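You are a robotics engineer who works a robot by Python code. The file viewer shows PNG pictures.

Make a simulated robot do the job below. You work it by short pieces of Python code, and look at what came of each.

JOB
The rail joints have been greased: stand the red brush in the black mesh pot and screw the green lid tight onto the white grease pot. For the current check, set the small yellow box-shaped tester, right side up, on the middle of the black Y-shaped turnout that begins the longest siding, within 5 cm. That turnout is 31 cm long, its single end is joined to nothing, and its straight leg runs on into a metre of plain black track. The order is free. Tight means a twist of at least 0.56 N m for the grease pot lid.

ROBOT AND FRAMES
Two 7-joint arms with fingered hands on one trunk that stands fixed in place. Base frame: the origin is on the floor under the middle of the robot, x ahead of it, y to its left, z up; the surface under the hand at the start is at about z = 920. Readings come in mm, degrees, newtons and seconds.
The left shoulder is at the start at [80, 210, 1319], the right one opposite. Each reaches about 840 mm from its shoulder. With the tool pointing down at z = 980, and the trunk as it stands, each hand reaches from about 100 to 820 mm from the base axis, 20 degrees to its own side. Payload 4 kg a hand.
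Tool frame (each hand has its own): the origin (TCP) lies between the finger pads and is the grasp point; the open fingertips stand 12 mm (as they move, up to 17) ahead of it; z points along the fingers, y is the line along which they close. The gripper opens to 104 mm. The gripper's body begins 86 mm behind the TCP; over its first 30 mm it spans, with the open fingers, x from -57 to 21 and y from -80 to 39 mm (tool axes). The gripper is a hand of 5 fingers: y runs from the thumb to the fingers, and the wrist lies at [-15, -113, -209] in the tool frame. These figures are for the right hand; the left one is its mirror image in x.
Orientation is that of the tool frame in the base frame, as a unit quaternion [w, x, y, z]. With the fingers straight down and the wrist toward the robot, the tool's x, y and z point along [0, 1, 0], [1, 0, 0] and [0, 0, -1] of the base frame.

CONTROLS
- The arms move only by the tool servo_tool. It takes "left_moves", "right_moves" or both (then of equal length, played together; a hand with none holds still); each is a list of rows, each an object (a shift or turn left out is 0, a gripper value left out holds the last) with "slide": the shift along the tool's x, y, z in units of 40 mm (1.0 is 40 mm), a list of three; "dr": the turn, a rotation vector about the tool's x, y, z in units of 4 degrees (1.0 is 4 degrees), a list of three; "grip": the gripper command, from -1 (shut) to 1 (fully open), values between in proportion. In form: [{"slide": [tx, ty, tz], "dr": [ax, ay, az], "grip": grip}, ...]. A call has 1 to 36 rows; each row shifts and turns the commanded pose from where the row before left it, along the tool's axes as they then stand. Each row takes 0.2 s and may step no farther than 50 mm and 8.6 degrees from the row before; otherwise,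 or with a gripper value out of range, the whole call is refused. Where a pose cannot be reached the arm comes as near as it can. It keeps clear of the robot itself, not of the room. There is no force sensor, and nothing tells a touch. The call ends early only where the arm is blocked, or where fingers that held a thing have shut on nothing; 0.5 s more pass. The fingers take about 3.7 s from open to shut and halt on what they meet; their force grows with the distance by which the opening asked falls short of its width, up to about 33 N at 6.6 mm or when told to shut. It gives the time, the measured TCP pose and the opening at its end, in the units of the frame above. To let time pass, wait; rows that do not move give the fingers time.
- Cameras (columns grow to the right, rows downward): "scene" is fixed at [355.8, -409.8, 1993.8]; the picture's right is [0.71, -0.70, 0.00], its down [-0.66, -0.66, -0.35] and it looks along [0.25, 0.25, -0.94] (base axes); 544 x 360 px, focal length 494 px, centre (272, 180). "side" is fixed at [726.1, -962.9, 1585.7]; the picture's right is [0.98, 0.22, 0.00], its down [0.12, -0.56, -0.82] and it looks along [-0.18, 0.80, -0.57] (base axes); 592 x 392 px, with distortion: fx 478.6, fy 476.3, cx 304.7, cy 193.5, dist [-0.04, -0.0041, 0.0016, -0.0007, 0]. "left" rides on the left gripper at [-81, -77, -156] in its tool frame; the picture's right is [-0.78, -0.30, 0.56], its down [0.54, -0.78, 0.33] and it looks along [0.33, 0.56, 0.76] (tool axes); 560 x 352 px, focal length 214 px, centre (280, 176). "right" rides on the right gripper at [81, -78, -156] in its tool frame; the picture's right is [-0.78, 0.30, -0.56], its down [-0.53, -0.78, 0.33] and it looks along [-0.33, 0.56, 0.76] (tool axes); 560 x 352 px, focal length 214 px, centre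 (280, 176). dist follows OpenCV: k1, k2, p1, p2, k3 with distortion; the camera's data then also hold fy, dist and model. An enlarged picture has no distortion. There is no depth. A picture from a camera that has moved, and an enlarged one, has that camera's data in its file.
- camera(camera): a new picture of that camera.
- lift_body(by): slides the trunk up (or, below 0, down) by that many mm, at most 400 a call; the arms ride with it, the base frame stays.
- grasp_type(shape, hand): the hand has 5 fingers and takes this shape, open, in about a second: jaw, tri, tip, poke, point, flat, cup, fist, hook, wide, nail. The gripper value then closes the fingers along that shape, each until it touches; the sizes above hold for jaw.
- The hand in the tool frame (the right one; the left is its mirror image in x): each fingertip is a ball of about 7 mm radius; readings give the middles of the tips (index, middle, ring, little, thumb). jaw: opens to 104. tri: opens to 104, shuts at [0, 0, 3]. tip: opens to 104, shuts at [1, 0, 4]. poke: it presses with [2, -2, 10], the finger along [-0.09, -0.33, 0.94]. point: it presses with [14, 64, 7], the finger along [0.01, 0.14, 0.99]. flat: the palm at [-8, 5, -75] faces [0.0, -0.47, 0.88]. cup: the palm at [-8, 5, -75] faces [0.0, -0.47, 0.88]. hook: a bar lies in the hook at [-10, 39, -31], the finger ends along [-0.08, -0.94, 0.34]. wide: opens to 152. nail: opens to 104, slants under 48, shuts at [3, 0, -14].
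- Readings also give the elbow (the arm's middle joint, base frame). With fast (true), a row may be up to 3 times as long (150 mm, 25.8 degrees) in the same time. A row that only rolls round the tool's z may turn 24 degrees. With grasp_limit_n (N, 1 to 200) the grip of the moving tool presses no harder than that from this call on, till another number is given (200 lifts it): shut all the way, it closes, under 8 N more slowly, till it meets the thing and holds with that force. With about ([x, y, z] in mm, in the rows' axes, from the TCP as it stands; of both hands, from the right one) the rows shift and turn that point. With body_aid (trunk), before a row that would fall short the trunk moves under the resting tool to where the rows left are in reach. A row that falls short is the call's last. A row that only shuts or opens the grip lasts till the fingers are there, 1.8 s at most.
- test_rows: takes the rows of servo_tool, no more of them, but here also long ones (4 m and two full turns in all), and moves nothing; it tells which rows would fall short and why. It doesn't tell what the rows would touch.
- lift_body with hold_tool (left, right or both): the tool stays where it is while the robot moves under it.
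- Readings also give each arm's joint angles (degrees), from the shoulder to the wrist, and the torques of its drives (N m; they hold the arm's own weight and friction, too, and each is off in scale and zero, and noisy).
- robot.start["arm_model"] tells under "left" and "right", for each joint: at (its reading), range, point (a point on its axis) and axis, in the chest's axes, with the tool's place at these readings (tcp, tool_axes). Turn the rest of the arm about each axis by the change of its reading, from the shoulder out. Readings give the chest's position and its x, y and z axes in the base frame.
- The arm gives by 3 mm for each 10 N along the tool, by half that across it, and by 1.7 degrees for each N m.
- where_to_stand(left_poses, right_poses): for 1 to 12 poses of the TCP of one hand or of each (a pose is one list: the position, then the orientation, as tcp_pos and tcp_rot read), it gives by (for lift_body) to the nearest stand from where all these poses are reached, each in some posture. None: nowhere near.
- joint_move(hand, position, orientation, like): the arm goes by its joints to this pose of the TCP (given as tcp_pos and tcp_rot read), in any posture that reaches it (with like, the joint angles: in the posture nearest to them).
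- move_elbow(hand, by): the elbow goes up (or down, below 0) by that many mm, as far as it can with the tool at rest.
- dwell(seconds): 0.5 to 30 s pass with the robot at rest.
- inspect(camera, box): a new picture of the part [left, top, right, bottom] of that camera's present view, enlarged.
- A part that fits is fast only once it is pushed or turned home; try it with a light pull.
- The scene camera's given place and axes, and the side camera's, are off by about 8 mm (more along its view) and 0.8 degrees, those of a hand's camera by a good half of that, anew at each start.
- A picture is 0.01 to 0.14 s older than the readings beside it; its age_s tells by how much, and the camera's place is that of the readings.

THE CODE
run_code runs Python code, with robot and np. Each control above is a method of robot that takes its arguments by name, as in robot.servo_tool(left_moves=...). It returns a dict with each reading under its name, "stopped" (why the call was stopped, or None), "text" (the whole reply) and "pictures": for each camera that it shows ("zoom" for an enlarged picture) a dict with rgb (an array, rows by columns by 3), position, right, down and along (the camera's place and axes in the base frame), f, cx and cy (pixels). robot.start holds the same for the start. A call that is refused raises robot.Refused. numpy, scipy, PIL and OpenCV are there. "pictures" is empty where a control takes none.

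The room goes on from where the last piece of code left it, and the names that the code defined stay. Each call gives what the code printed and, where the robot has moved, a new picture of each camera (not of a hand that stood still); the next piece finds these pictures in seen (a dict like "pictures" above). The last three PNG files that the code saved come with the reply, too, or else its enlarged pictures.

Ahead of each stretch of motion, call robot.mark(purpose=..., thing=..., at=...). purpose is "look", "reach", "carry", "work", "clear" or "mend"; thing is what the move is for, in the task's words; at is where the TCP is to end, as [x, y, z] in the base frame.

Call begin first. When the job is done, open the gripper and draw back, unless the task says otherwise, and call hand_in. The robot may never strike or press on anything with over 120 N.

Request:
begin()

```text
The code runs in /workdir/runs/start0.
clock: 0.0
left_tcp_pos: [574.7, -29.7, 1276.6]
left_tcp_rot: [-0.002, 0.706, 0.708, 0.0]
left_width: 103.7
left_shape: jaw
left_fingertips: [[-6.2, 58.2, 3.4], [11.2, 59.2, 4.3], [28.8, 60.2, 0.1], [42.9, 56.8, -19.0], [0.0, -59.8, 2.4]]
left_joint angles: [-25.0, 76.5, -8.9, 69.8, -9.4, -112.9, 23.3]
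left_joint torques: [0.25, 16.68, -0.39, 3.81, -0.2, 0.74, -0.35]
left_elbow: [339.1, 92.2, 1229.7]
right_tcp_pos: [433.7, -432.8, 1295.7]
right_tcp_rot: [-0.001, 0.707, 0.707, 0.0]
right_width: 103.5
right_shape: jaw
right_fingertips: [[5.7, 57.7, 3.2], [-10.5, 59.4, 3.7], [-28.0, 59.3, 0.2], [-43.0, 56.7, -19.2], [0.1, -59.2, 0.9]]
right_joint angles: [66.4, 77.6, -26.2, 93.1, 64.8, -115.5, 3.1]
right_joint torques: [0.32, 12.58, 3.86, 1.5, -0.04, 0.49, -0.03]
right_elbow: [187.5, -479.5, 1239.1]
trunk travel left (down, up): [-694.0, 146.0]
chest position: [3.8, -1.8, 1317.9]
chest axes: [[1.0, -0.0002, -0.0027], [0.0002, 1.0, 0.0017], [0.0027, -0.0017, 1.0]]
at 0 s; pictures: scene, right, left, side
```

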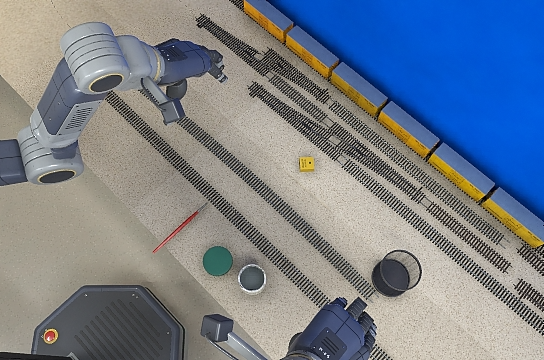

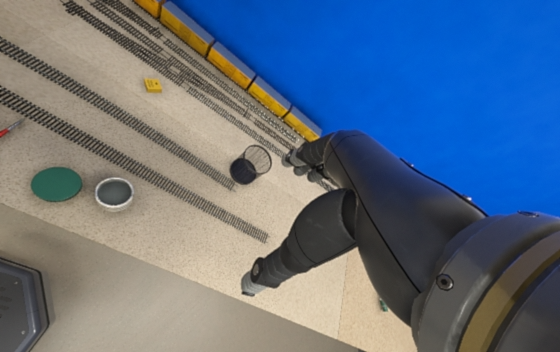

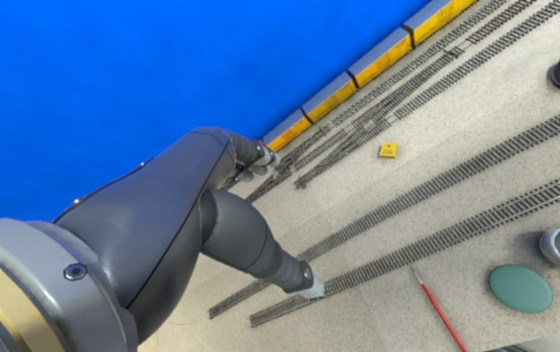

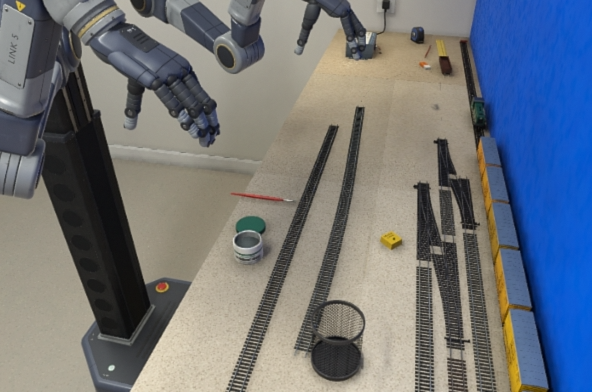

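```python
import json
print(robot.start.keys())
print(json.dumps(robot.start['arm_model'],default=str))
for k,p in robot.start['pictures'].items():
    print(k,{a:(b if a!='rgb' else b.shape) for a,b in p.items()})
from PIL import Image
Z={}
def zoom(cam,box,name):
    r=robot.inspect(camera=cam,box=box)
    p=r['pictures']['zoom']; Z[name]=p
    Image.fromarray(p['rgb']).save(name+'.png')
    print(name,p['rgb'].shape,{a:b for a,b in p.items() if a!='rgb'})
    return p
zoom('scene',[140,190,290,310],'s1')
zoom('scene',[180,0,400,190],'s2')
zoom('side',[210,170,310,280],'d1')
```

```text
dict_keys(['stopped', 'text', 'clock', 'left_tcp_pos', 'left_tcp_rot', 'left_width', 'left_shape', 'left_fingertips', 'left_joint angles', 'left_joint torques', 'left_elbow', 'right_tcp_pos', 'right_tcp_rot', 'right_width', 'right_shape', 'right_fingertips', 'right_joint angles', 'right_joint torques', 'right_elbow', 'trunk travel left (down, up)', 'chest position', 'chest axes', 'pictures', 'arm_model'])
{"left": {"at": [-24.95, 76.49, -8.85, 69.78, -9.44, -112.93, 23.3], "range": [[-107.0, 107.0], [-66.0, 124.0], [-147.0, 147.0], [2.0, 147.0], [-164.0, 164.0], [-115.0, 115.0], [-172.0, 172.0]], "point": [[76.2, 212.4, 69.9], [76.4, 212.2, -0.1], [155.8, 175.3, -20.8], [338.2, 93.8, -88.4], [364.7, 65.0, 1.5], [454.0, -9.0, 169.3], [496.4, -9.1, 113.6]], "axis": [[-0.0027, 0.0017, 1.0], [-0.4219, -0.9066, 0.0004], [-0.8822, 0.4106, 0.2305], [-0.4491, -0.8809, -0.1494], [-0.4379, 0.3627, -0.8226], [-0.3152, -0.9189, -0.2373], [-0.6049, 0.0018, 0.7963]], "slides": [false, false, false, false, false, false, false], "tcp": [568.3, -24.4, -39.4], "tool_axes": [[0.0002, 1.0, -0.0021], [1.0, -0.0002, 0.0038], [0.0038, -0.0021, -1.0]]}, "right": {"at": [66.45, 77.64, -26.23, 93.11, 64.82, -115.46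, 3.09], "range": [[-107.0, 107.0], [-66.0, 124.0], [-147.0, 147.0], [2.0, 147.0], [-164.0, 164.0], [-115.0, 115.0], [-172.0, 172.0]], "point": [[76.2, -207.6, 70.7], [76.4, -207.8, 0.7], [111.6, -288.4, -18.4], [184.1, -476.5, -80.3], [219.7, -453.8, 8.2], [313.0, -443.4, 189.3], [355.4, -443.6, 133.6]], "axis": [[0.0027, -0.0017, -1.0], [-0.9167, -0.3996, -0.0018], [0.3909, -0.8958, -0.2114], [-0.7856, -0.4444, 0.4304], [0.4576, 0.0508, 0.8877], [0.0426, -0.9985, 0.0352], [0.6052, -0.0022, -0.7961]], "slides": [false, false, false, false, false, false, false], "tcp": [427.4, -429.0, -19.5], "tool_axes": [[0.0003, 1.0, -0.0026], [1.0, -0.0002, 0.0043], [0.0043, -0.0026, -1.0]]}}
scene {'position': array([ 355.8, -409.8, 1993.8]), 'right': array([ 0.7098, -0.7044,  0.    ]), 'down': array([-0.6587, -0.6637, -0.3546]), 'along': array([ 0.2498,  0.2517, -0.935 ]), 'f': 494.5, 'cx': 272.0, 'cy': 180.0, 'age_s': 0.104, 'rgb': (360, 544, 3)}
right {'position': array([ 356.7, -351.5, 1452.1]), 'right': array([ 0.296 , -0.7773,  0.5552]), 'down': array([-0.7783, -0.5332, -0.3316]), 'along': array([ 0.5538, -0.3339, -0.7628]), 'f': 213.8, 'cx': 280.0, 'cy': 176.0, 'age_s': 0.03, 'rgb': (352, 560, 3)}
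left {'position': array([ 499.1, -109.7, 1431.8]), 'right': array([-0.2969, -0.7753, -0.5575]), 'down': array([-0.7777,  0.5351, -0.3299]), 'along': array([ 0.554 ,  0.3357, -0.7618]), 'f': 213.8, 'cx': 280.0, 'cy': 176.0, 'age_s': 0.019, 'rgb': (352, 560, 3)}
side {'position': array([ 726.1, -962.9, 1585.7]), 'right': array([0.9763, 0.2165, 0.    ]), 'down': array([ 0.1239, -0.5585, -0.8202]), 'along': array([-0.1776,  0.8007, -0.5721]), 'f': 478.6, 'cx': 304.7, 'cy': 193.5, 'fy': 476.3, 'dist': array([-0.04  , -0.0041,  0.0016, -0.0007,  0.    ]), 'model': 'radial', 'age_s': 0.079, 'rgb': (392, 592, 3)}
s1 (360, 544, 3) {'position': array([ 355.8, -409.8, 1993.8]), 'right': array([ 0.7098, -0.7044,  0.    ]), 'down': array([-0.6587, -0.6637, -0.3546]), 'along': array([ 0.2498,  0.2517, -0.935 ]), 'f': 1483.6, 'cx': 443.0, 'cy': -30.0, 'age_s': 0.104}
s2 (360, 544, 3) {'position': array([ 355.8, -409.8, 1993.8]), 'right': array([ 0.7098, -0.7044,  0.    ]), 'down': array([-0.6587, -0.6637, -0.3546]), 'along': array([ 0.2498,  0.2517, -0.935 ]), 'f': 937.0, 'cx': 237.9, 'cy': 341.1, 'age_s': 0.104}
d1 (393, 592, 3) {'position': array([ 726.1, -962.9, 1585.7]), 'right': array([0.9763, 0.2165, 0.    ]), 'down': array([ 0.1239, -0.5585, -0.8202]), 'along': array([-0.1776,  0.8007, -0.5721]), 'f': 1696.4, 'cx': 454.6, 'cy': 83.9, 'age_s': 0.079}
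at 0 s; pictures: s1.png, s2.png, d1.png
```

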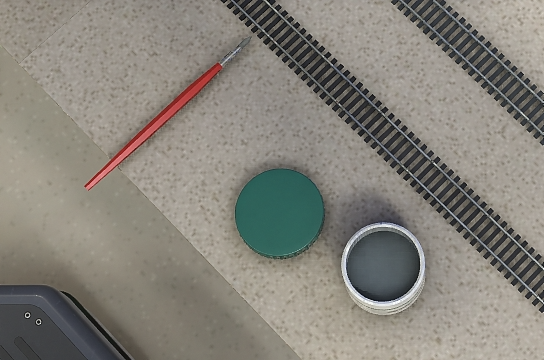

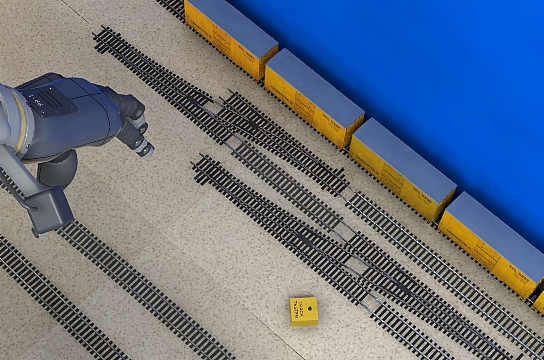

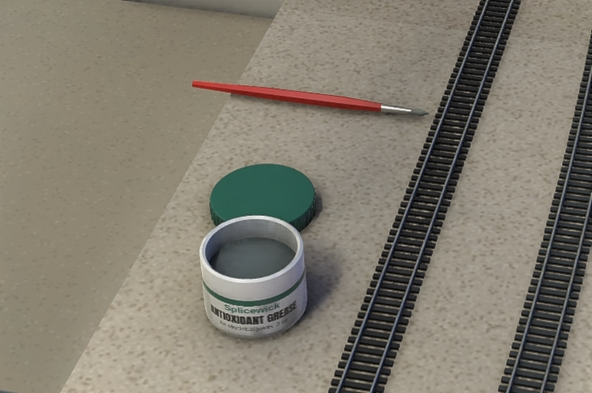

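```python
zoom('side',[370,120,520,300],'d2')
zoom('scene',[240,70,370,180],'s3')
zoom('scene',[330,130,544,360],'s4')
```

```text
d2 (393, 592, 3) {'position': array([ 726.1, -962.9, 1585.7]), 'right': array([0.9763, 0.2165, 0.    ]), 'down': array([ 0.1239, -0.5585, -0.8202]), 'along': array([-0.1776,  0.8007, -0.5721]), 'f': 1028.0, 'cx': -8.1, 'cy': 160.6, 'age_s': 0.079}
s3 (360, 544, 3) {'position': array([ 355.8, -409.8, 1993.8]), 'right': array([ 0.7098, -0.7044,  0.    ]), 'down': array([-0.6587, -0.6637, -0.3546]), 'along': array([ 0.2498,  0.2517, -0.935 ]), 'f': 1618.5, 'cx': 164.0, 'cy': 360.0, 'age_s': 0.104}
s4 (360, 544, 3) {'position': array([ 355.8, -409.8, 1993.8]), 'right': array([ 0.7098, -0.7044,  0.    ]), 'down': array([-0.6587, -0.6637, -0.3546]), 'along': array([ 0.2498,  0.2517, -0.935 ]), 'f': 774.1, 'cx': 118.3, 'cy': 78.3, 'age_s': 0.104}
at 0 s; pictures: d2.png, s3.png, s4.png
```

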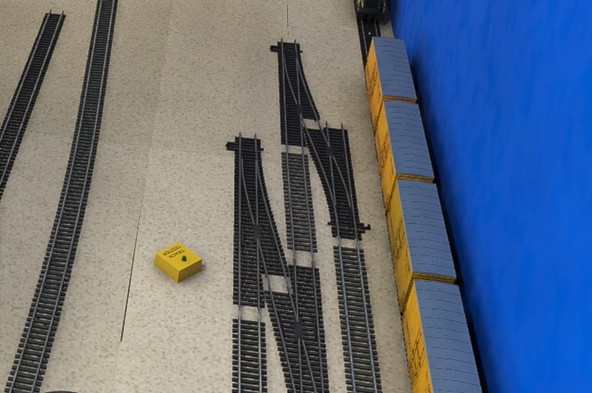

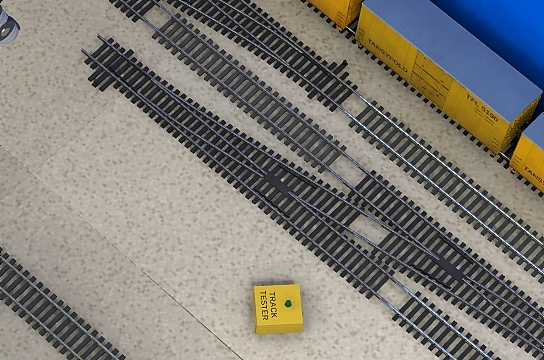

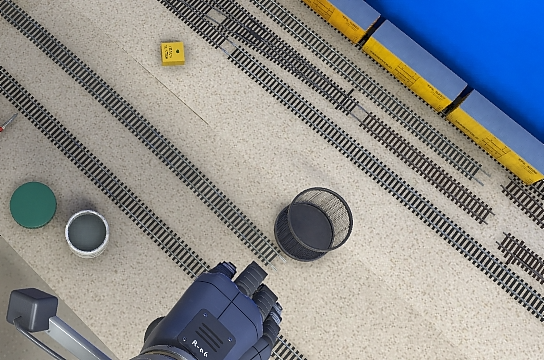

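```python
import cv2
from scipy.spatial.transform import Rotation as Rot, Slerp
np.set_printoptions(precision=2,suppress=True,linewidth=160)
def ray(p,u,v):
    if p.get('dist') is not None:
        K=np.array([[p['f'],0,p['cx']],[0,p.get('fy',p['f']),p['cy']],[0,0,1]])
        x,y=cv2.undistortPoints(np.array([[[u,v]]],float),K,np.array(p['dist']))[0,0]
    else:
        x=(u-p['cx'])/p['f'];y=(v-p['cy'])/p.get('fy',p['f'])
    d=p['along']+x*p['right']+y*p['down']
    return np.array(p['position']),d/np.linalg.norm(d)
def onz(p,u,v,z):
    o,d=ray(p,u,v); return o+d*(z-o[2])/d[2]
def proj(p,X):
    X=np.asarray(X,float); D=X-p['position']
    zz=D@p['along'];x=D@p['right']/zz;y=D@p['down']/zz
    if p.get('dist') is not None:
        k1,k2,p1,p2,k3=p['dist'];r2=x*x+y*y;k=1+k1*r2+k2*r2**2+k3*r2**3
        x,y=x*k+2*p1*x*y+p2*(r2+2*x*x),y*k+p1*(r2+2*y*y)+2*p2*x*y
    return np.stack([x*p['f']+p['cx'],y*p.get('fy',p['f'])+p['cy']],-1)
def tri(*obs):
    A=np.zeros((3,3));b=np.zeros(3);R=[]
    for p,u,v in obs:
        o,d=ray(p,u,v);M=np.eye(3)-np.outer(d,d);A+=M;b+=M@o;R.append((o,M))
    X=np.linalg.solve(A,b)
    return X,[round(float(np.linalg.norm(M@(X-o))),1) for o,M in R]
print('brush end',tri((Z['s1'],87,188),(Z['d1'],193,84)))
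print('brush ferrule',tri((Z['s1'],220,66),(Z['d1'],381,108)))
print('brush tip',tri((Z['s1'],251,37),(Z['d1'],428,114)))
print('lid',tri((Z['s1'],279.5,212),(Z['d1'],262.5,195)))
print('pot',tri((Z['s1'],383.5,264.5),(Z['d1'],251.5,249)))
print('led',tri((Z['s3'],288,303),(Z['d2'],184.5,258)))
print('rail end',tri((Z['s3'],83,51),(Z['d2'],240,133)),tri((Z['s3'],97,36),(Z['d2'],255.5,133)))
def ortho(p,x0,x1,y0,y1,z,s=1.0):
    ys=np.arange(y1,y0,-1/s);xs=np.arange(x1,x0,-1/s)
    Y,X=np.meshgrid(ys,xs);P=np.stack([X,Y,np.full_like(X,z)],-1)
    uv=proj(p,P).astype(np.float32)
    return cv2.remap(p['rgb'],uv[...,0]-.5,uv[...,1]-.5,cv2.INTER_CUBIC)
S=robot.start['pictures']
im=ortho(S['scene'],300,1050,-800,500,920,1)
Image.fromarray(im).save('o1.png')
im=ortho(S['side'],300,1050,-800,500,920,1)
Image.fromarray(im).save('o2.png')
```

```text
brush end (array([337.05, -54.05, 907.82]), [0.3, 0.3])
brush ferrule (array([471.07, -51.93, 906.17]), [1.3, 1.3])
brush tip (array([503.83, -51.05, 905.53]), [1.5, 1.5])
lid (array([ 425.59, -169.39,  914.24]), [0.1, 0.1])
pot (array([ 449.58, -255.71,  946.14]), [0.7, 0.7])
led (array([ 741.5 , -150.05,  914.12]), [2.5, 2.5])
rail end (array([789.73, 113.99, 900.23]), [5.0, 5.0]) (array([807.25, 115.88, 901.17]), [5.7, 5.7])
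at 0 s; pictures: o1.png, o2.png
```

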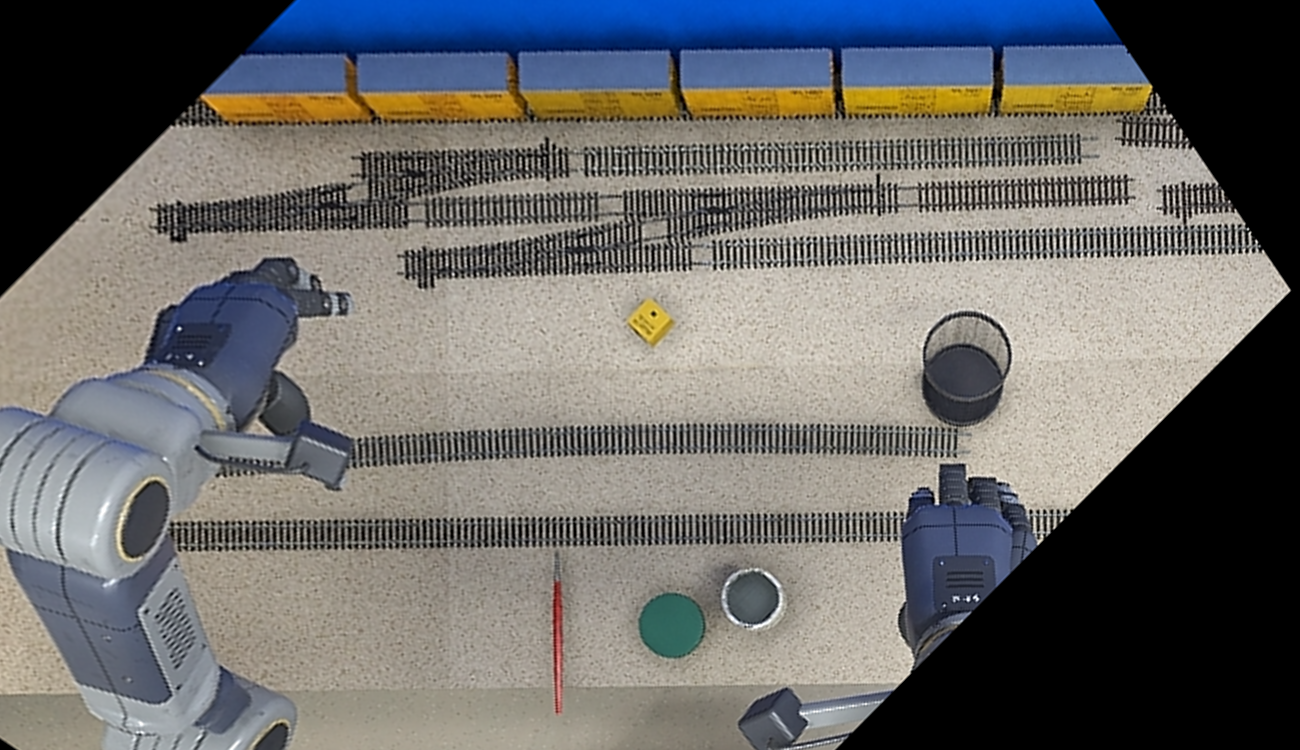

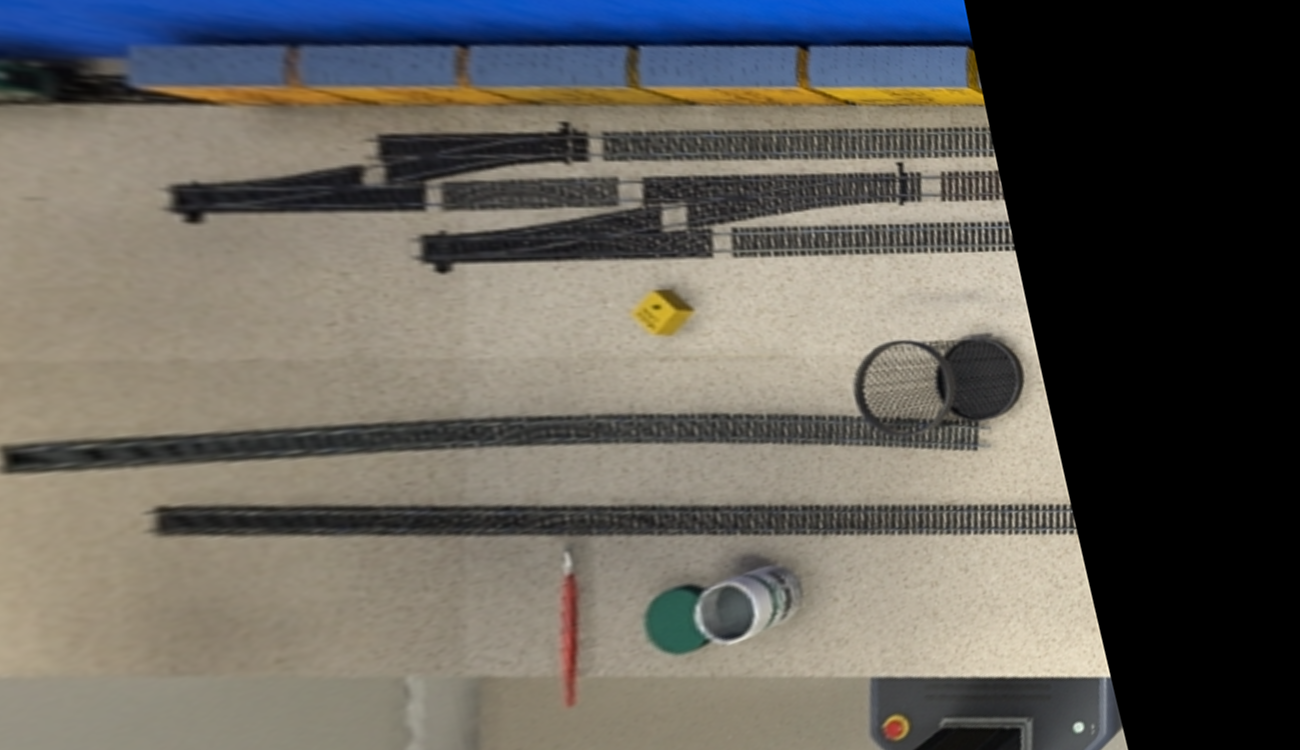

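```python
zoom('right',[0,105,150,225],'r1')
zoom('left',[400,215,560,352],'l1')
zoom('left',[280,100,420,200],'l2')
```

```text
r1 (352, 560, 3) {'position': array([ 356.7, -351.5, 1452.1]), 'right': array([ 0.3 , -0.78,  0.56]), 'down': array([-0.78, -0.53, -0.33]), 'along': array([ 0.55, -0.33, -0.76]), 'f': 627.2, 'cx': 821.3, 'cy': 208.3, 'age_s': 0.03}
l1 (352, 560, 3) {'position': array([ 499.1, -109.7, 1431.8]), 'right': array([-0.3 , -0.78, -0.56]), 'down': array([-0.78,  0.54, -0.33]), 'along': array([ 0.55,  0.34, -0.76]), 'f': 549.4, 'cx': -159.4, 'cy': -100.2, 'age_s': 0.019}
l2 (352, 560, 3) {'position': array([ 499.1, -109.7, 1431.8]), 'right': array([-0.3 , -0.78, -0.56]), 'down': array([-0.78,  0.54, -0.33]), 'along': array([ 0.55,  0.34, -0.76]), 'f': 752.7, 'cx': 33.6, 'cy': 267.5, 'age_s': 0.019}
at 0 s; pictures: r1.png, l1.png, l2.png
```

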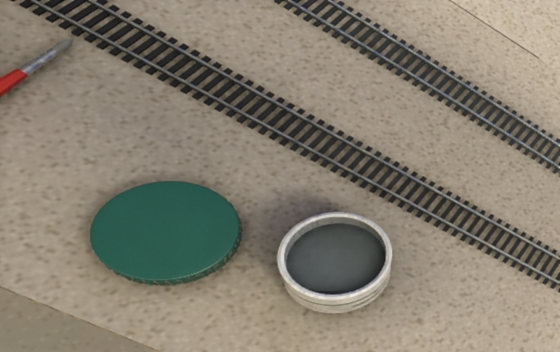

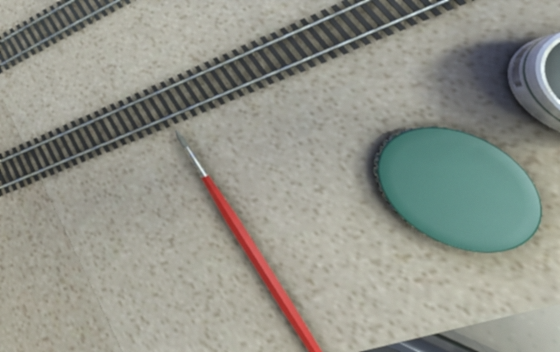

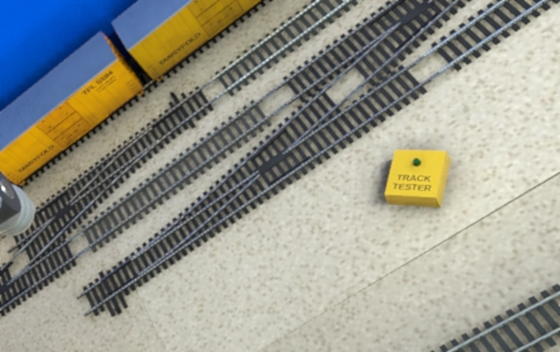

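```python
zoom('right',[55,0,205,100],'r2')
zoom('right',[200,130,320,250],'r3')
zoom('side',[280,290,400,390],'d3')
```

```text
r2 (352, 560, 3) {'position': array([ 356.7, -351.5, 1452.1]), 'right': array([ 0.3 , -0.78,  0.56]), 'down': array([-0.78, -0.53, -0.33]), 'along': array([ 0.55, -0.33, -0.76]), 'f': 752.7, 'cx': 808.0, 'cy': 619.5, 'age_s': 0.03}
r3 (352, 560, 3) {'position': array([ 356.7, -351.5, 1452.1]), 'right': array([ 0.3 , -0.78,  0.56]), 'down': array([-0.78, -0.53, -0.33]), 'along': array([ 0.55, -0.33, -0.76]), 'f': 627.2, 'cx': 338.7, 'cy': 134.9, 'age_s': 0.03}
d3 (393, 592, 3) {'position': array([ 726.1, -962.9, 1585.7]), 'right': array([0.98, 0.22, 0.  ]), 'down': array([ 0.12, -0.56, -0.82]), 'along': array([-0.18,  0.8 , -0.57]), 'f': 1846.1, 'cx': 158.4, 'cy': -374.4, 'age_s': 0.079}
at 0 s; pictures: r2.png, r3.png, d3.png
```

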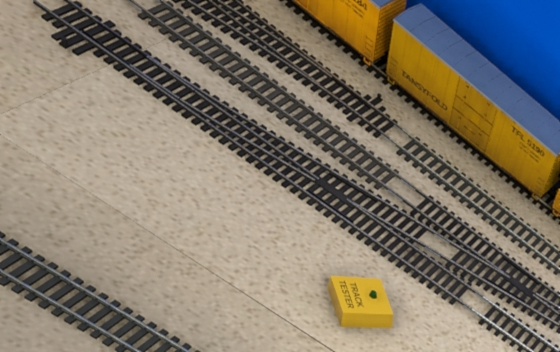

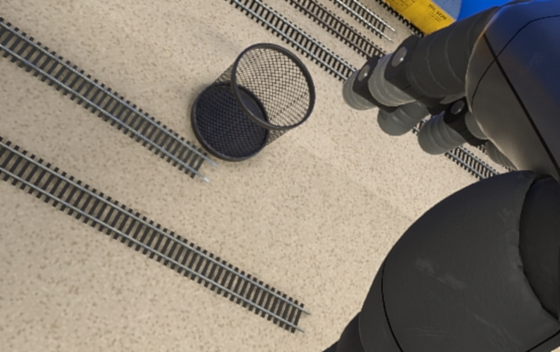

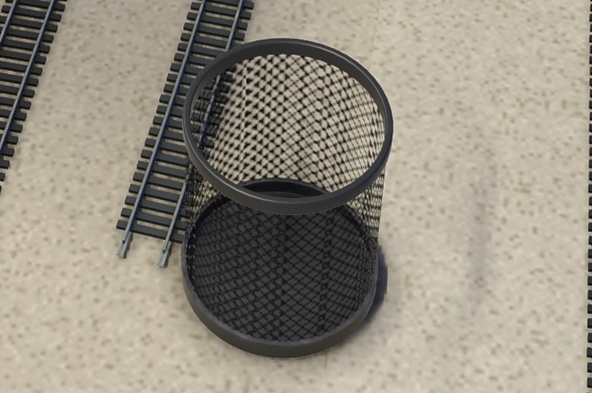

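```python
import time
print('lid',tri((Z['r1'],165.5,231),(Z['l1'],458,189)))
print('brush tip',tri((Z['r1'],73,39),(Z['l1'],175,128)))
print('led',tri((Z['r2'],373.5,294.5),(Z['l2'],416.5,162)))
def mosaic(cam,n=3,region=None):
    p0=S[cam];H,W=p0['rgb'].shape[:2]
    tiles=[]
    for i in range(n):
        for j in range(n):
            box=[W*j/n,H*i/n,W*(j+1)/n,H*(i+1)/n]
            if region is not None and (box[2]<=region[0] or box[0]>=region[2] or box[3]<=region[1] or box[1]>=region[3]): continue
            m=3
            box=[max(0,int(box[0]-m)),max(0,int(box[1]-m)),min(W,int(box[2]+m)),min(H,int(box[3]+m))]
            tiles.append(robot.inspect(camera=cam,box=box)['pictures']['zoom'])
    q={k:tiles[0][k] for k in ['position','right','down','along']}
    q.update(f=p0['f']*n,cx=p0['cx']*n,cy=p0['cy']*n)
    out=np.zeros((H*n,W*n,3),np.uint8)
    U,V=np.meshgrid(np.arange(W*n)+.5,np.arange(H*n)+.5)
    for t in tiles:
        u=((U-q['cx'])/q['f']*t['f']+t['cx']-.5).astype(np.float32);v=((V-q['cy'])/q['f']*t['f']+t['cy']-.5).astype(np.float32)
        h,w=t['rgb'].shape[:2];ok=(u>=0)&(v>=0)&(u<=w-1)&(v<=h-1)
        im=cv2.remap(t['rgb'],u,v,cv2.INTER_CUBIC,borderMode=cv2.BORDER_REPLICATE);out[ok]=im[ok]
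    q['rgb']=out;q['cam']=cam
    return q
t=time.time()
M0={c:mosaic(c) for c in ['scene','side','left','right']}
print(time.time()-t)
O={c:ortho(M0[c],340,950,-650,300,902,1) for c in M0}
Image.fromarray(np.vstack([np.hstack([O['scene'],O['side']]),np.hstack([O['left'],O['right']])])).save('o1.png')
```

```text
lid (array([ 438.64, -185.26,  956.82]), [3.4, 3.4])
brush tip (array([515.5 , -74.14, 946.41]), [3.8, 3.8])
led (array([ 737.76, -171.35,  959.05]), [3.5, 3.5])
21.299251556396484
at 0 s; pictures: o1.png
```

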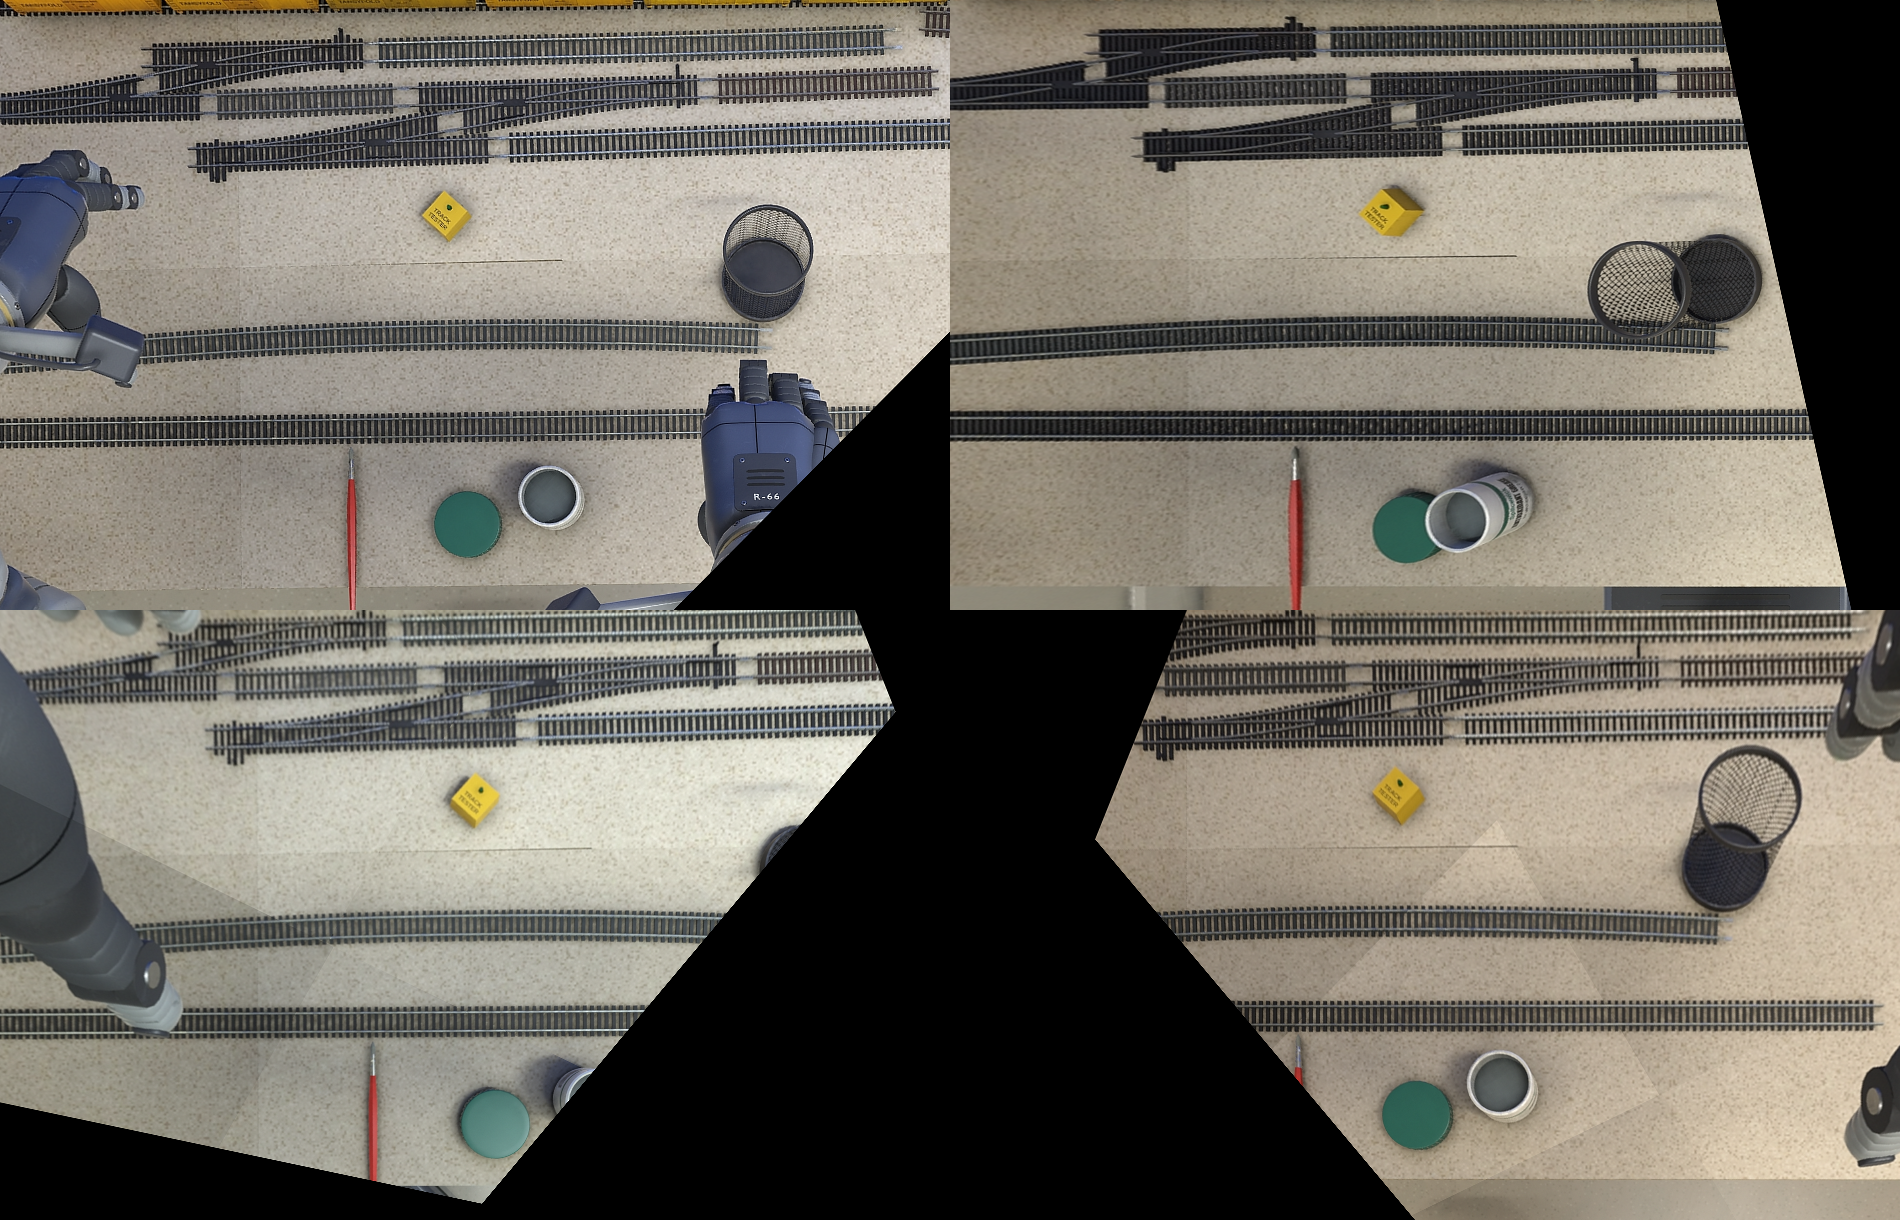

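```python
from scipy.optimize import least_squares
def hp(im):
    g=cv2.cvtColor(im,cv2.COLOR_RGB2GRAY).astype(np.float32)
    return (cv2.GaussianBlur(g,(0,0),1.0)-cv2.GaussianBlur(g,(0,0),5))/(cv2.GaussianBlur(g,(0,0),5)+5)
def tablemask(im):
    hsv=cv2.cvtColor(cv2.GaussianBlur(im,(0,0),1.0),cv2.COLOR_RGB2HSV)
    h=np.abs(hp(im))
    return ((hsv[...,2]>70)&(hsv[...,1]<110)&(h<0.16)).astype(np.uint8)
def matches(pa,pb,z,box=(370,900,-650,300),w=16,sr=35,step=20,thr=0.55,s=1.0):
    x0,x1,y0,y1=box
    A=ortho(pa,*box,z,s);B=ortho(pb,*box,z,s);a=hp(A);b=hp(B)
    ma=cv2.erode(tablemask(A),np.ones((2*w+7,2*w+7)));mb=cv2.erode(tablemask(B),np.ones((2*w+3,2*w+3)))
    out=[]
    for r in range(w,a.shape[0]-w,step):
        for c in range(w,a.shape[1]-w,step):
            if not ma[r,c]: continue
            r0=max(0,r-w-sr);c0=max(0,c-w-sr)
            W=b[r0:r+w+sr+1,c0:c+w+sr+1]
            R=cv2.matchTemplate(W,a[r-w:r+w+1,c-w:c+w+1],cv2.TM_CCOEFF_NORMED)
            _,m,_,(j,i)=cv2.minMaxLoc(R)
            if m<thr or i in(0,R.shape[0]-1) or j in (0,R.shape[1]-1) or not mb[r0+i+w,c0+j+w]: continue
            di=.5*(R[i-1,j]-R[i+1,j])/(R[i-1,j]-2*R[i,j]+R[i+1,j]);dj=.5*(R[i,j-1]-R[i,j+1])/(R[i,j-1]-2*R[i,j]+R[i,j+1])
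            out.append([x1-r/s,y1-c/s,x1-(r0+i+w+di)/s,y1-(c0+j+w+dj)/s])
    out=np.array(out)
    if len(out)<8: return None
    Hm,inl=cv2.findHomography(out[:,:2],out[:,2:],cv2.RANSAC,1.0);out=out[inl[:,0]>0]
    zz=np.full((len(out),1),z)
    return proj(pa,np.hstack([out[:,:2],zz])),proj(pb,np.hstack([out[:,2:],zz]))
PAIRS=[]
for a,b in [('scene','side'),('scene','left'),('scene','right'),('left','right'),('side','right')]:
    m=matches(M0[a],M0[b],920)
    print(a,b,None if m is None else len(m[0]))
    if m is not None: PAIRS.append((M0[a],M0[b],m[0],m[1]))
CAMS=['scene','side','left','right']
CAL=np.zeros(25);CAL[24]=920
def cor(p,x=None,cam=None):
    x=CAL if x is None else x
    i=CAMS.index(cam or p['cam']);d=x[6*i:6*i+6]
    R=np.stack([p['right'],p['down'],p['along']],1)
    R2=R@Rot.from_rotvec(np.radians(d[3:])).as_matrix()
    q=dict(p);q.update(position=p['position']+R@d[:3],right=R2[:,0],down=R2[:,1],along=R2[:,2]);return q
def onzv(p,uv,z):
    uv=np.asarray(uv,float)
    d=p['along']+((uv[:,0]-p['cx'])/p['f'])[:,None]*p['right']+((uv[:,1]-p['cy'])/p['f'])[:,None]*p['down']
    return p['position']+d*((z-p['position'][2])/d[:,2])[:,None]
EXTRA=[]
def resid(x):
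    r=[]
    for pa,pb,ua,ub in PAIRS:
        e=(onzv(cor(pa,x),ua,x[24])-onzv(cor(pb,x),ub,x[24]))[:,:2]
        r.append(e.ravel()/0.4*min(1,np.sqrt(40/len(e))))
    for f in EXTRA: r.append(f(x))
    sig=np.array([5,5,8,.5,.5,.5]*2+[2.7,2.7,4,.27,.27,.27]*2)
    r.append(x[:24]/sig);r.append([(x[24]-920)/8])
    return np.concatenate(r)
def solve():
    global CAL
    s=least_squares(resid,CAL,loss='linear');CAL=s.x
    sd=np.sqrt(np.diag(np.linalg.inv(s.jac.T@s.jac)))
    print(CAL[:24].reshape(4,6),CAL[24],'sd',sd[:24].reshape(4,6),sd[24],sep='\n')
    for pa,pb,ua,ub in PAIRS:
        e=(onzv(cor(pa),ua,CAL[24])-onzv(cor(pb),ub,CAL[24]))[:,:2];print(pa['cam'],pb['cam'],len(e),e.mean(0),e.std(0))
solve()
```

```text
scene side 216
scene left 189
scene right 182
left right 147
side right 166
[[ 5.09  2.39 -4.23  0.39  0.68  0.51]
 [ 6.95 -6.82  9.84 -0.01  0.01 -0.02]
 [-0.85  2.51  4.44 -0.16 -0.23  0.51]
 [ 2.5   2.86  0.25  0.01  0.1  -0.05]]
923.087298870817
sd
[[2.17 2.01 4.13 0.07 0.1  0.14]
 [2.7  2.68 4.53 0.03 0.13 0.09]
 [2.02 1.9  2.31 0.11 0.09 0.12]
 [1.88 1.86 2.15 0.09 0.07 0.12]]
3.8366311664522272
scene side 216 [ 0.   -0.01] [0.05 0.12]
scene left 189 [0. 0.] [0.06 0.05]
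scene right 182 [-0.01  0.01] [0.05 0.06]
left right 147 [0. 0.] [0.05 0.05]
side right 166 [ 0.   -0.01] [0.05 0.13]
at 0 s; pictures: none, as the robot has not moved
```

```python
for k in Z: Z[k]['cam']={'s':'scene','d':'side','l':'left','r':'right'}[k[0]]
def zoom(cam,box,name,save=True):
    r=robot.inspect(camera=cam,box=[int(round(b)) for b in box])
    p=r['pictures']['zoom']; p['cam']=cam; Z[name]=p
    if save: Image.fromarray(p['rgb']).save(name+'.png')
    return p
def C(n): return cor(Z[n])
print('brush end',tri((C('s1'),87,188),(C('d1'),193,84)))
print('brush ferrule',tri((C('s1'),220,66),(C('d1'),381,108),(C('l1'),205,177),(C('r1'),23,73)))
print('brush tip',tri((C('s1'),251,37),(C('d1'),428,114),(C('r1'),73,39),(C('l1'),175,128)))
print('lid',tri((C('s1'),279.5,212),(C('d1'),262.5,195),(C('r1'),165.5,231)))
print('pot',tri((C('s1'),383.5,264.5),(C('d1'),251.5,249)))
print('led',tri((C('s3'),288,303),(C('d2'),184.5,258),(C('r2'),373.5,294.5),(C('l2'),416.5,162)))
print('rail end',tri((C('s3'),83,51),(C('d2'),240,133)),tri((C('s3'),97,36),(C('d2'),255.5,133)))
print('joint',onz(C('s3'),384,304,927),onz(C('s3'),401,286,927))
print('mesh top',tri((C('s4'),320.5,219.5),(C('d3'),288,122),(C('r3'),273.5,85.5)))
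def zat(cam,X,half,name,save=True,p=None):
    if p is None:
        p=dict(robot.camera(camera=cam)['pictures'][cam])
    p=cor(p,cam=cam)
    u,v=proj(p,X);H,W=p['rgb'].shape[:2]
    hx=half*W/H
    u=min(max(u,hx),W-hx);v=min(max(v,half),H-half)
    return zoom(cam,[u-hx,v-half,u+hx,v+half],name,save)
zat('side',[452,-245,950],32,'d4');zat('side',[735,-165,930],24,'d5');zat('scene',[735,-165,930],24,'s5')
```

```text
brush end (array([353.29, -66.81, 927.18]), [0.4, 0.4])
brush ferrule (array([484.81, -66.7 , 927.41]), [0.2, 0.3, 0.3, 0.4])
brush tip (array([517.27, -66.78, 927.74]), [0.6, 0.6, 0.4, 1.5])
lid (array([ 439.03, -180.7 ,  934.48]), [0.7, 0.3, 0.8])
pot (array([ 462.41, -266.07,  966.73]), [0.1, 0.1])
led (array([ 747.22, -167.81,  940.75]), [0.2, 0.3, 0.3, 0.1])
rail end (array([795.94,  90.42, 926.23]), [0.1, 0.1]) (array([812.95,  92.01, 927.37]), [0.7, 0.7])
joint [ 800.28 -214.05  927.  ] [ 819.5  -213.37  927.  ]
mesh top (array([ 676.26, -472.38, 1017.01]), [0.9, 0.1, 0.8])
at 0 s; pictures: d4.png, d5.png, s5.png
```

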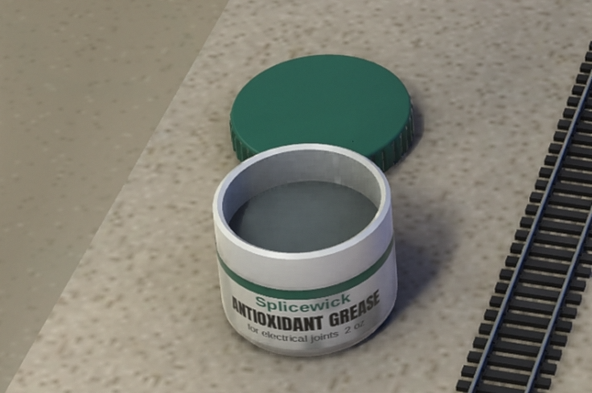

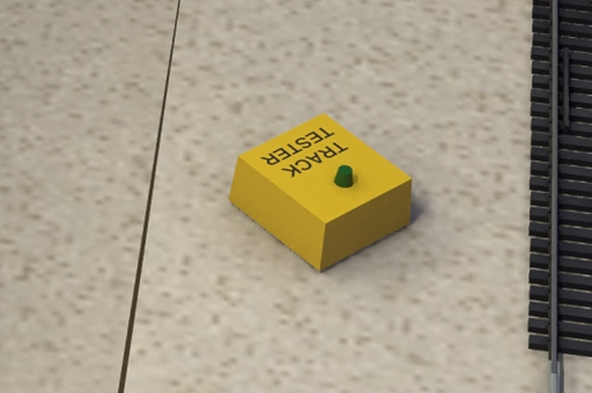

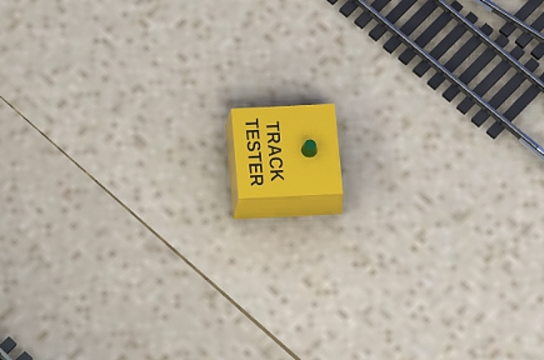

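```python
for a,b in [((231,108),(325,113)),((334,104),(411,179)),((343,194),(325,222)),((238,198),(238,156)),((235,218),(230,203)),((341,213),(320,271))]:
    print(tri((C('s5'),*a),(C('d5'),*b)))
print(onz(C('d5'),410,222,923))
def circ(c,r,z,n=72):
    t=np.linspace(0,2*np.pi,n,endpoint=False);return np.stack([c[0]+r*np.cos(t),c[1]+r*np.sin(t),np.full(n,z)],1)
def draw(p,items,name=None,sc=2):
    im=cv2.resize(p['rgb'],None,fx=sc,fy=sc,interpolation=cv2.INTER_CUBIC).copy()
    for P,col in items:
        for u,v in np.atleast_2d(proj(p,P)):
            if abs(u)<5000 and abs(v)<5000: cv2.circle(im,(int(round(u*sc-.5)),int(round(v*sc-.5))),1,col,-1)
    if name: Image.fromarray(im).save(name+'.png')
    return im
def fitc(p,pts,z):
    P=onzv(p,pts,z)[:,:2]
    s=least_squares(lambda x:np.linalg.norm(P-x[:2],axis=1)-x[2],[*P.mean(0),30]);return s.x,s.fun
print('pot',fitc(C('d4'),[(213,205),(303,143),(392,198),(303,261)],967))
print('lid',fitc(C('d4'),[(231,114),(322,54),(412,105)],934.5))
print('lid',fitc(C('r1'),[(90,232),(167,181),(241,228),(165,282)],934.5))
print('mesh',fitc(C('d3'),[(183,122),(288,39),(393,122),(288,203)],1017))
it=[(circ((462.4,-266),29.5,967),(255,0,0)),(circ((462.4,-266),30.5,923),(255,255,0)),(circ((439,-180.7),32,934.5),(255,0,255)),(circ((439,-180.7),32,923),(255,255,255))]
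draw(C('d4'),it,'o1');draw(C('r1'),it,'o2');draw(C('s1'),it,'o3');
```

```text
(array([ 740.42, -141.05,  939.15]), [0.0, 0.0])
(array([ 763.89, -162.99,  939.17]), [0.1, 0.1])
(array([ 743.42, -185.71,  939.99]), [0.1, 0.1])
(array([ 719.81, -163.43,  939.15]), [0.0, 0.0])
(array([ 719.39, -163.76,  923.53]), [0.2, 0.2])
(array([ 743.94, -186.21,  924.16]), [0.0, 0.0])
[ 765.33 -160.75  923.  ]
pot (array([ 462.73, -265.95,   29.31]), array([-0.29,  0.28, -0.29,  0.29]))
lid (array([ 439.62, -180.61,   32.16]), array([ 0., -0.,  0.]))
lid (array([ 439.51, -181.55,   32.35]), array([-0.01,  0.01, -0.01,  0.01]))
mesh (array([ 675.66, -469.95,   40.63]), array([ 0.24, -0.23,  0.24, -0.25]))
at 0 s; pictures: o1.png, o2.png, o3.png
```

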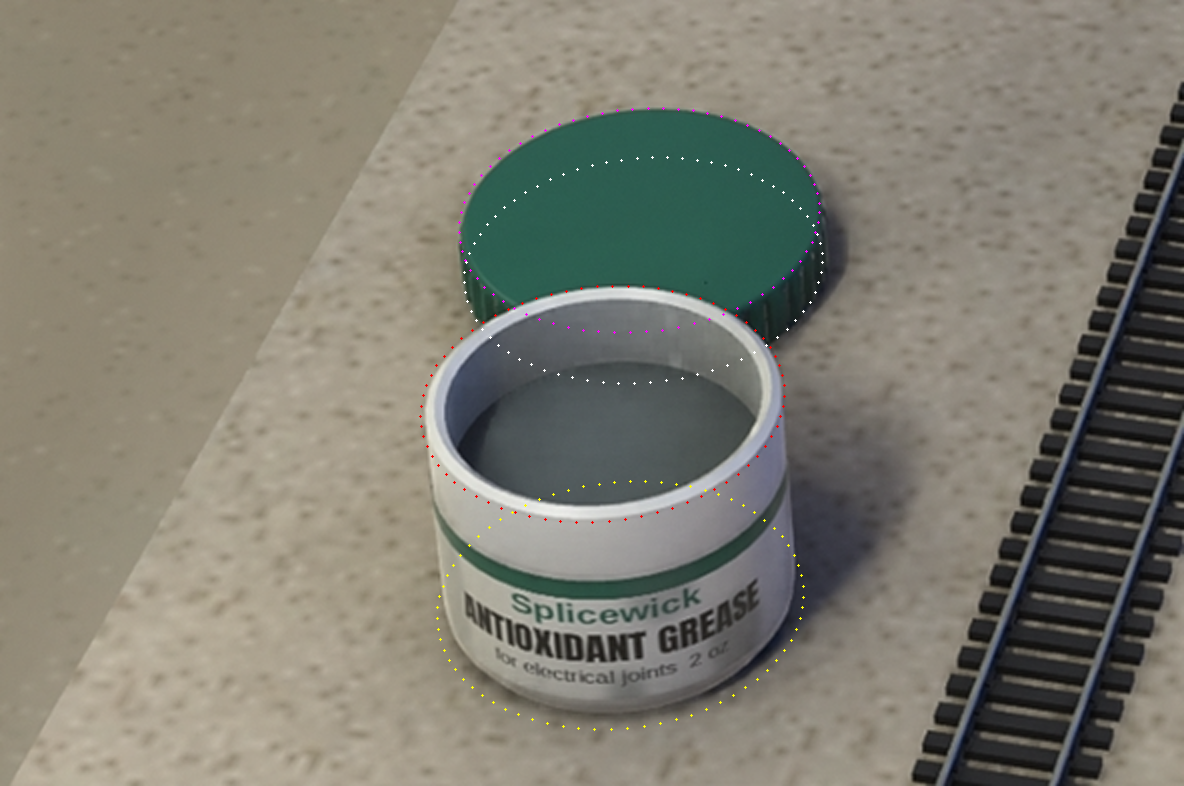

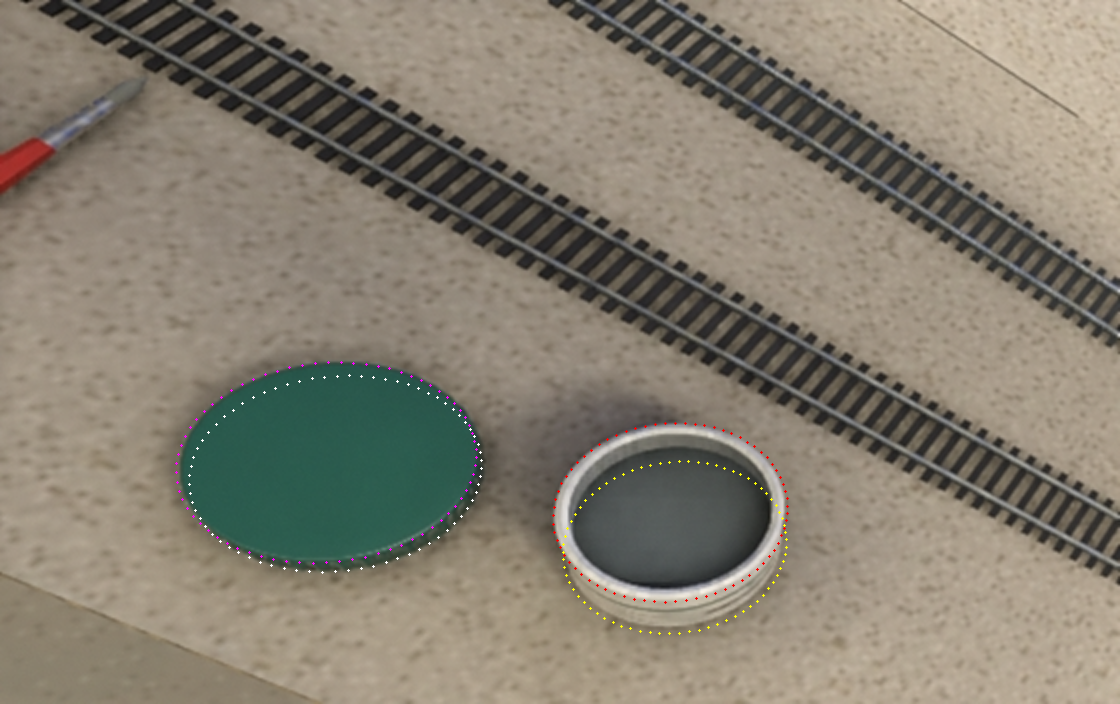

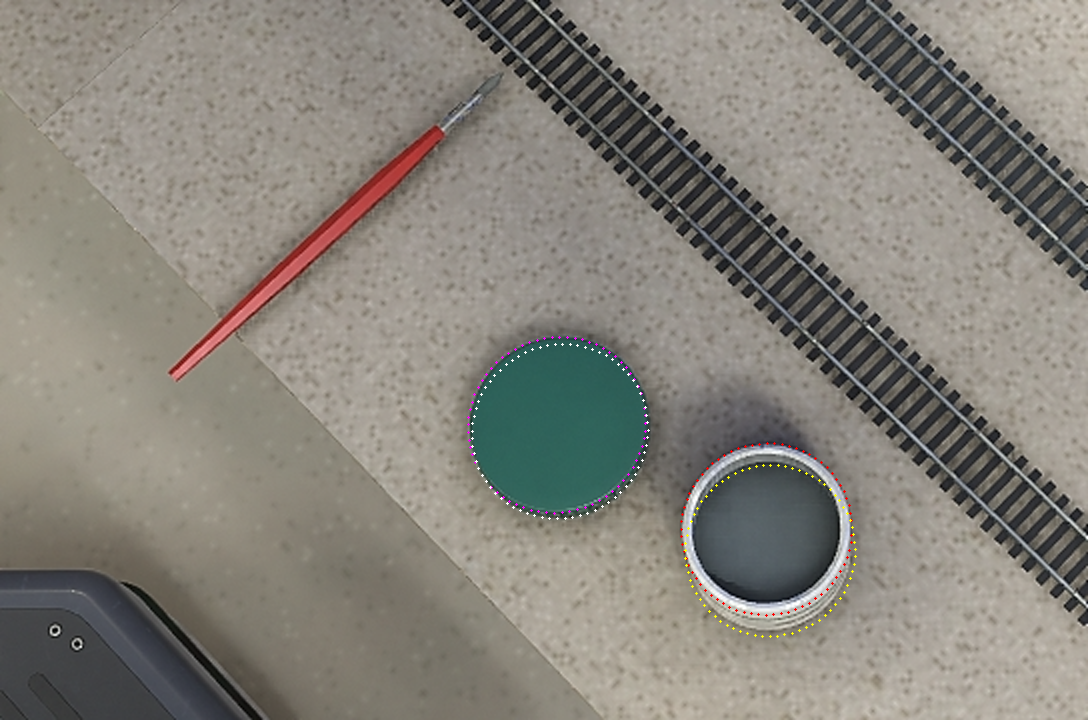

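```python
ST=dict(robot.start)
def q2R(q): return Rot.from_quat([q[1],q[2],q[3],q[0]]).as_matrix()
def R2q(R): q=Rot.from_matrix(R).as_quat(); return [q[3],q[0],q[1],q[2]]
def pose(h,st=None):
    st=st or ST; return np.array(st[h+'_tcp_pos'],float),q2R(st[h+'_tcp_rot'])
def tips(h,st=None):
    st=st or ST; p,R=pose(h,st); return p+np.array(st[h+'_fingertips'])@R.T
zoom('side',[20,0,260,160],'d6');zoom('scene',[100,20,260,130],'s6');zoom('scene',[190,270,400,360],'s7')
it=[(tips('right'),(255,0,0)),(tips('left'),(255,0,0)),(S['left']['position'],(0,255,0)),(S['right']['position'],(0,255,0))]
draw(C('d6'),it,'o1');draw(C('s6'),it,'o2');draw(C('s7'),it,'o3');
```

```text
at 0 s; pictures: o1.png, o2.png, o3.png
```

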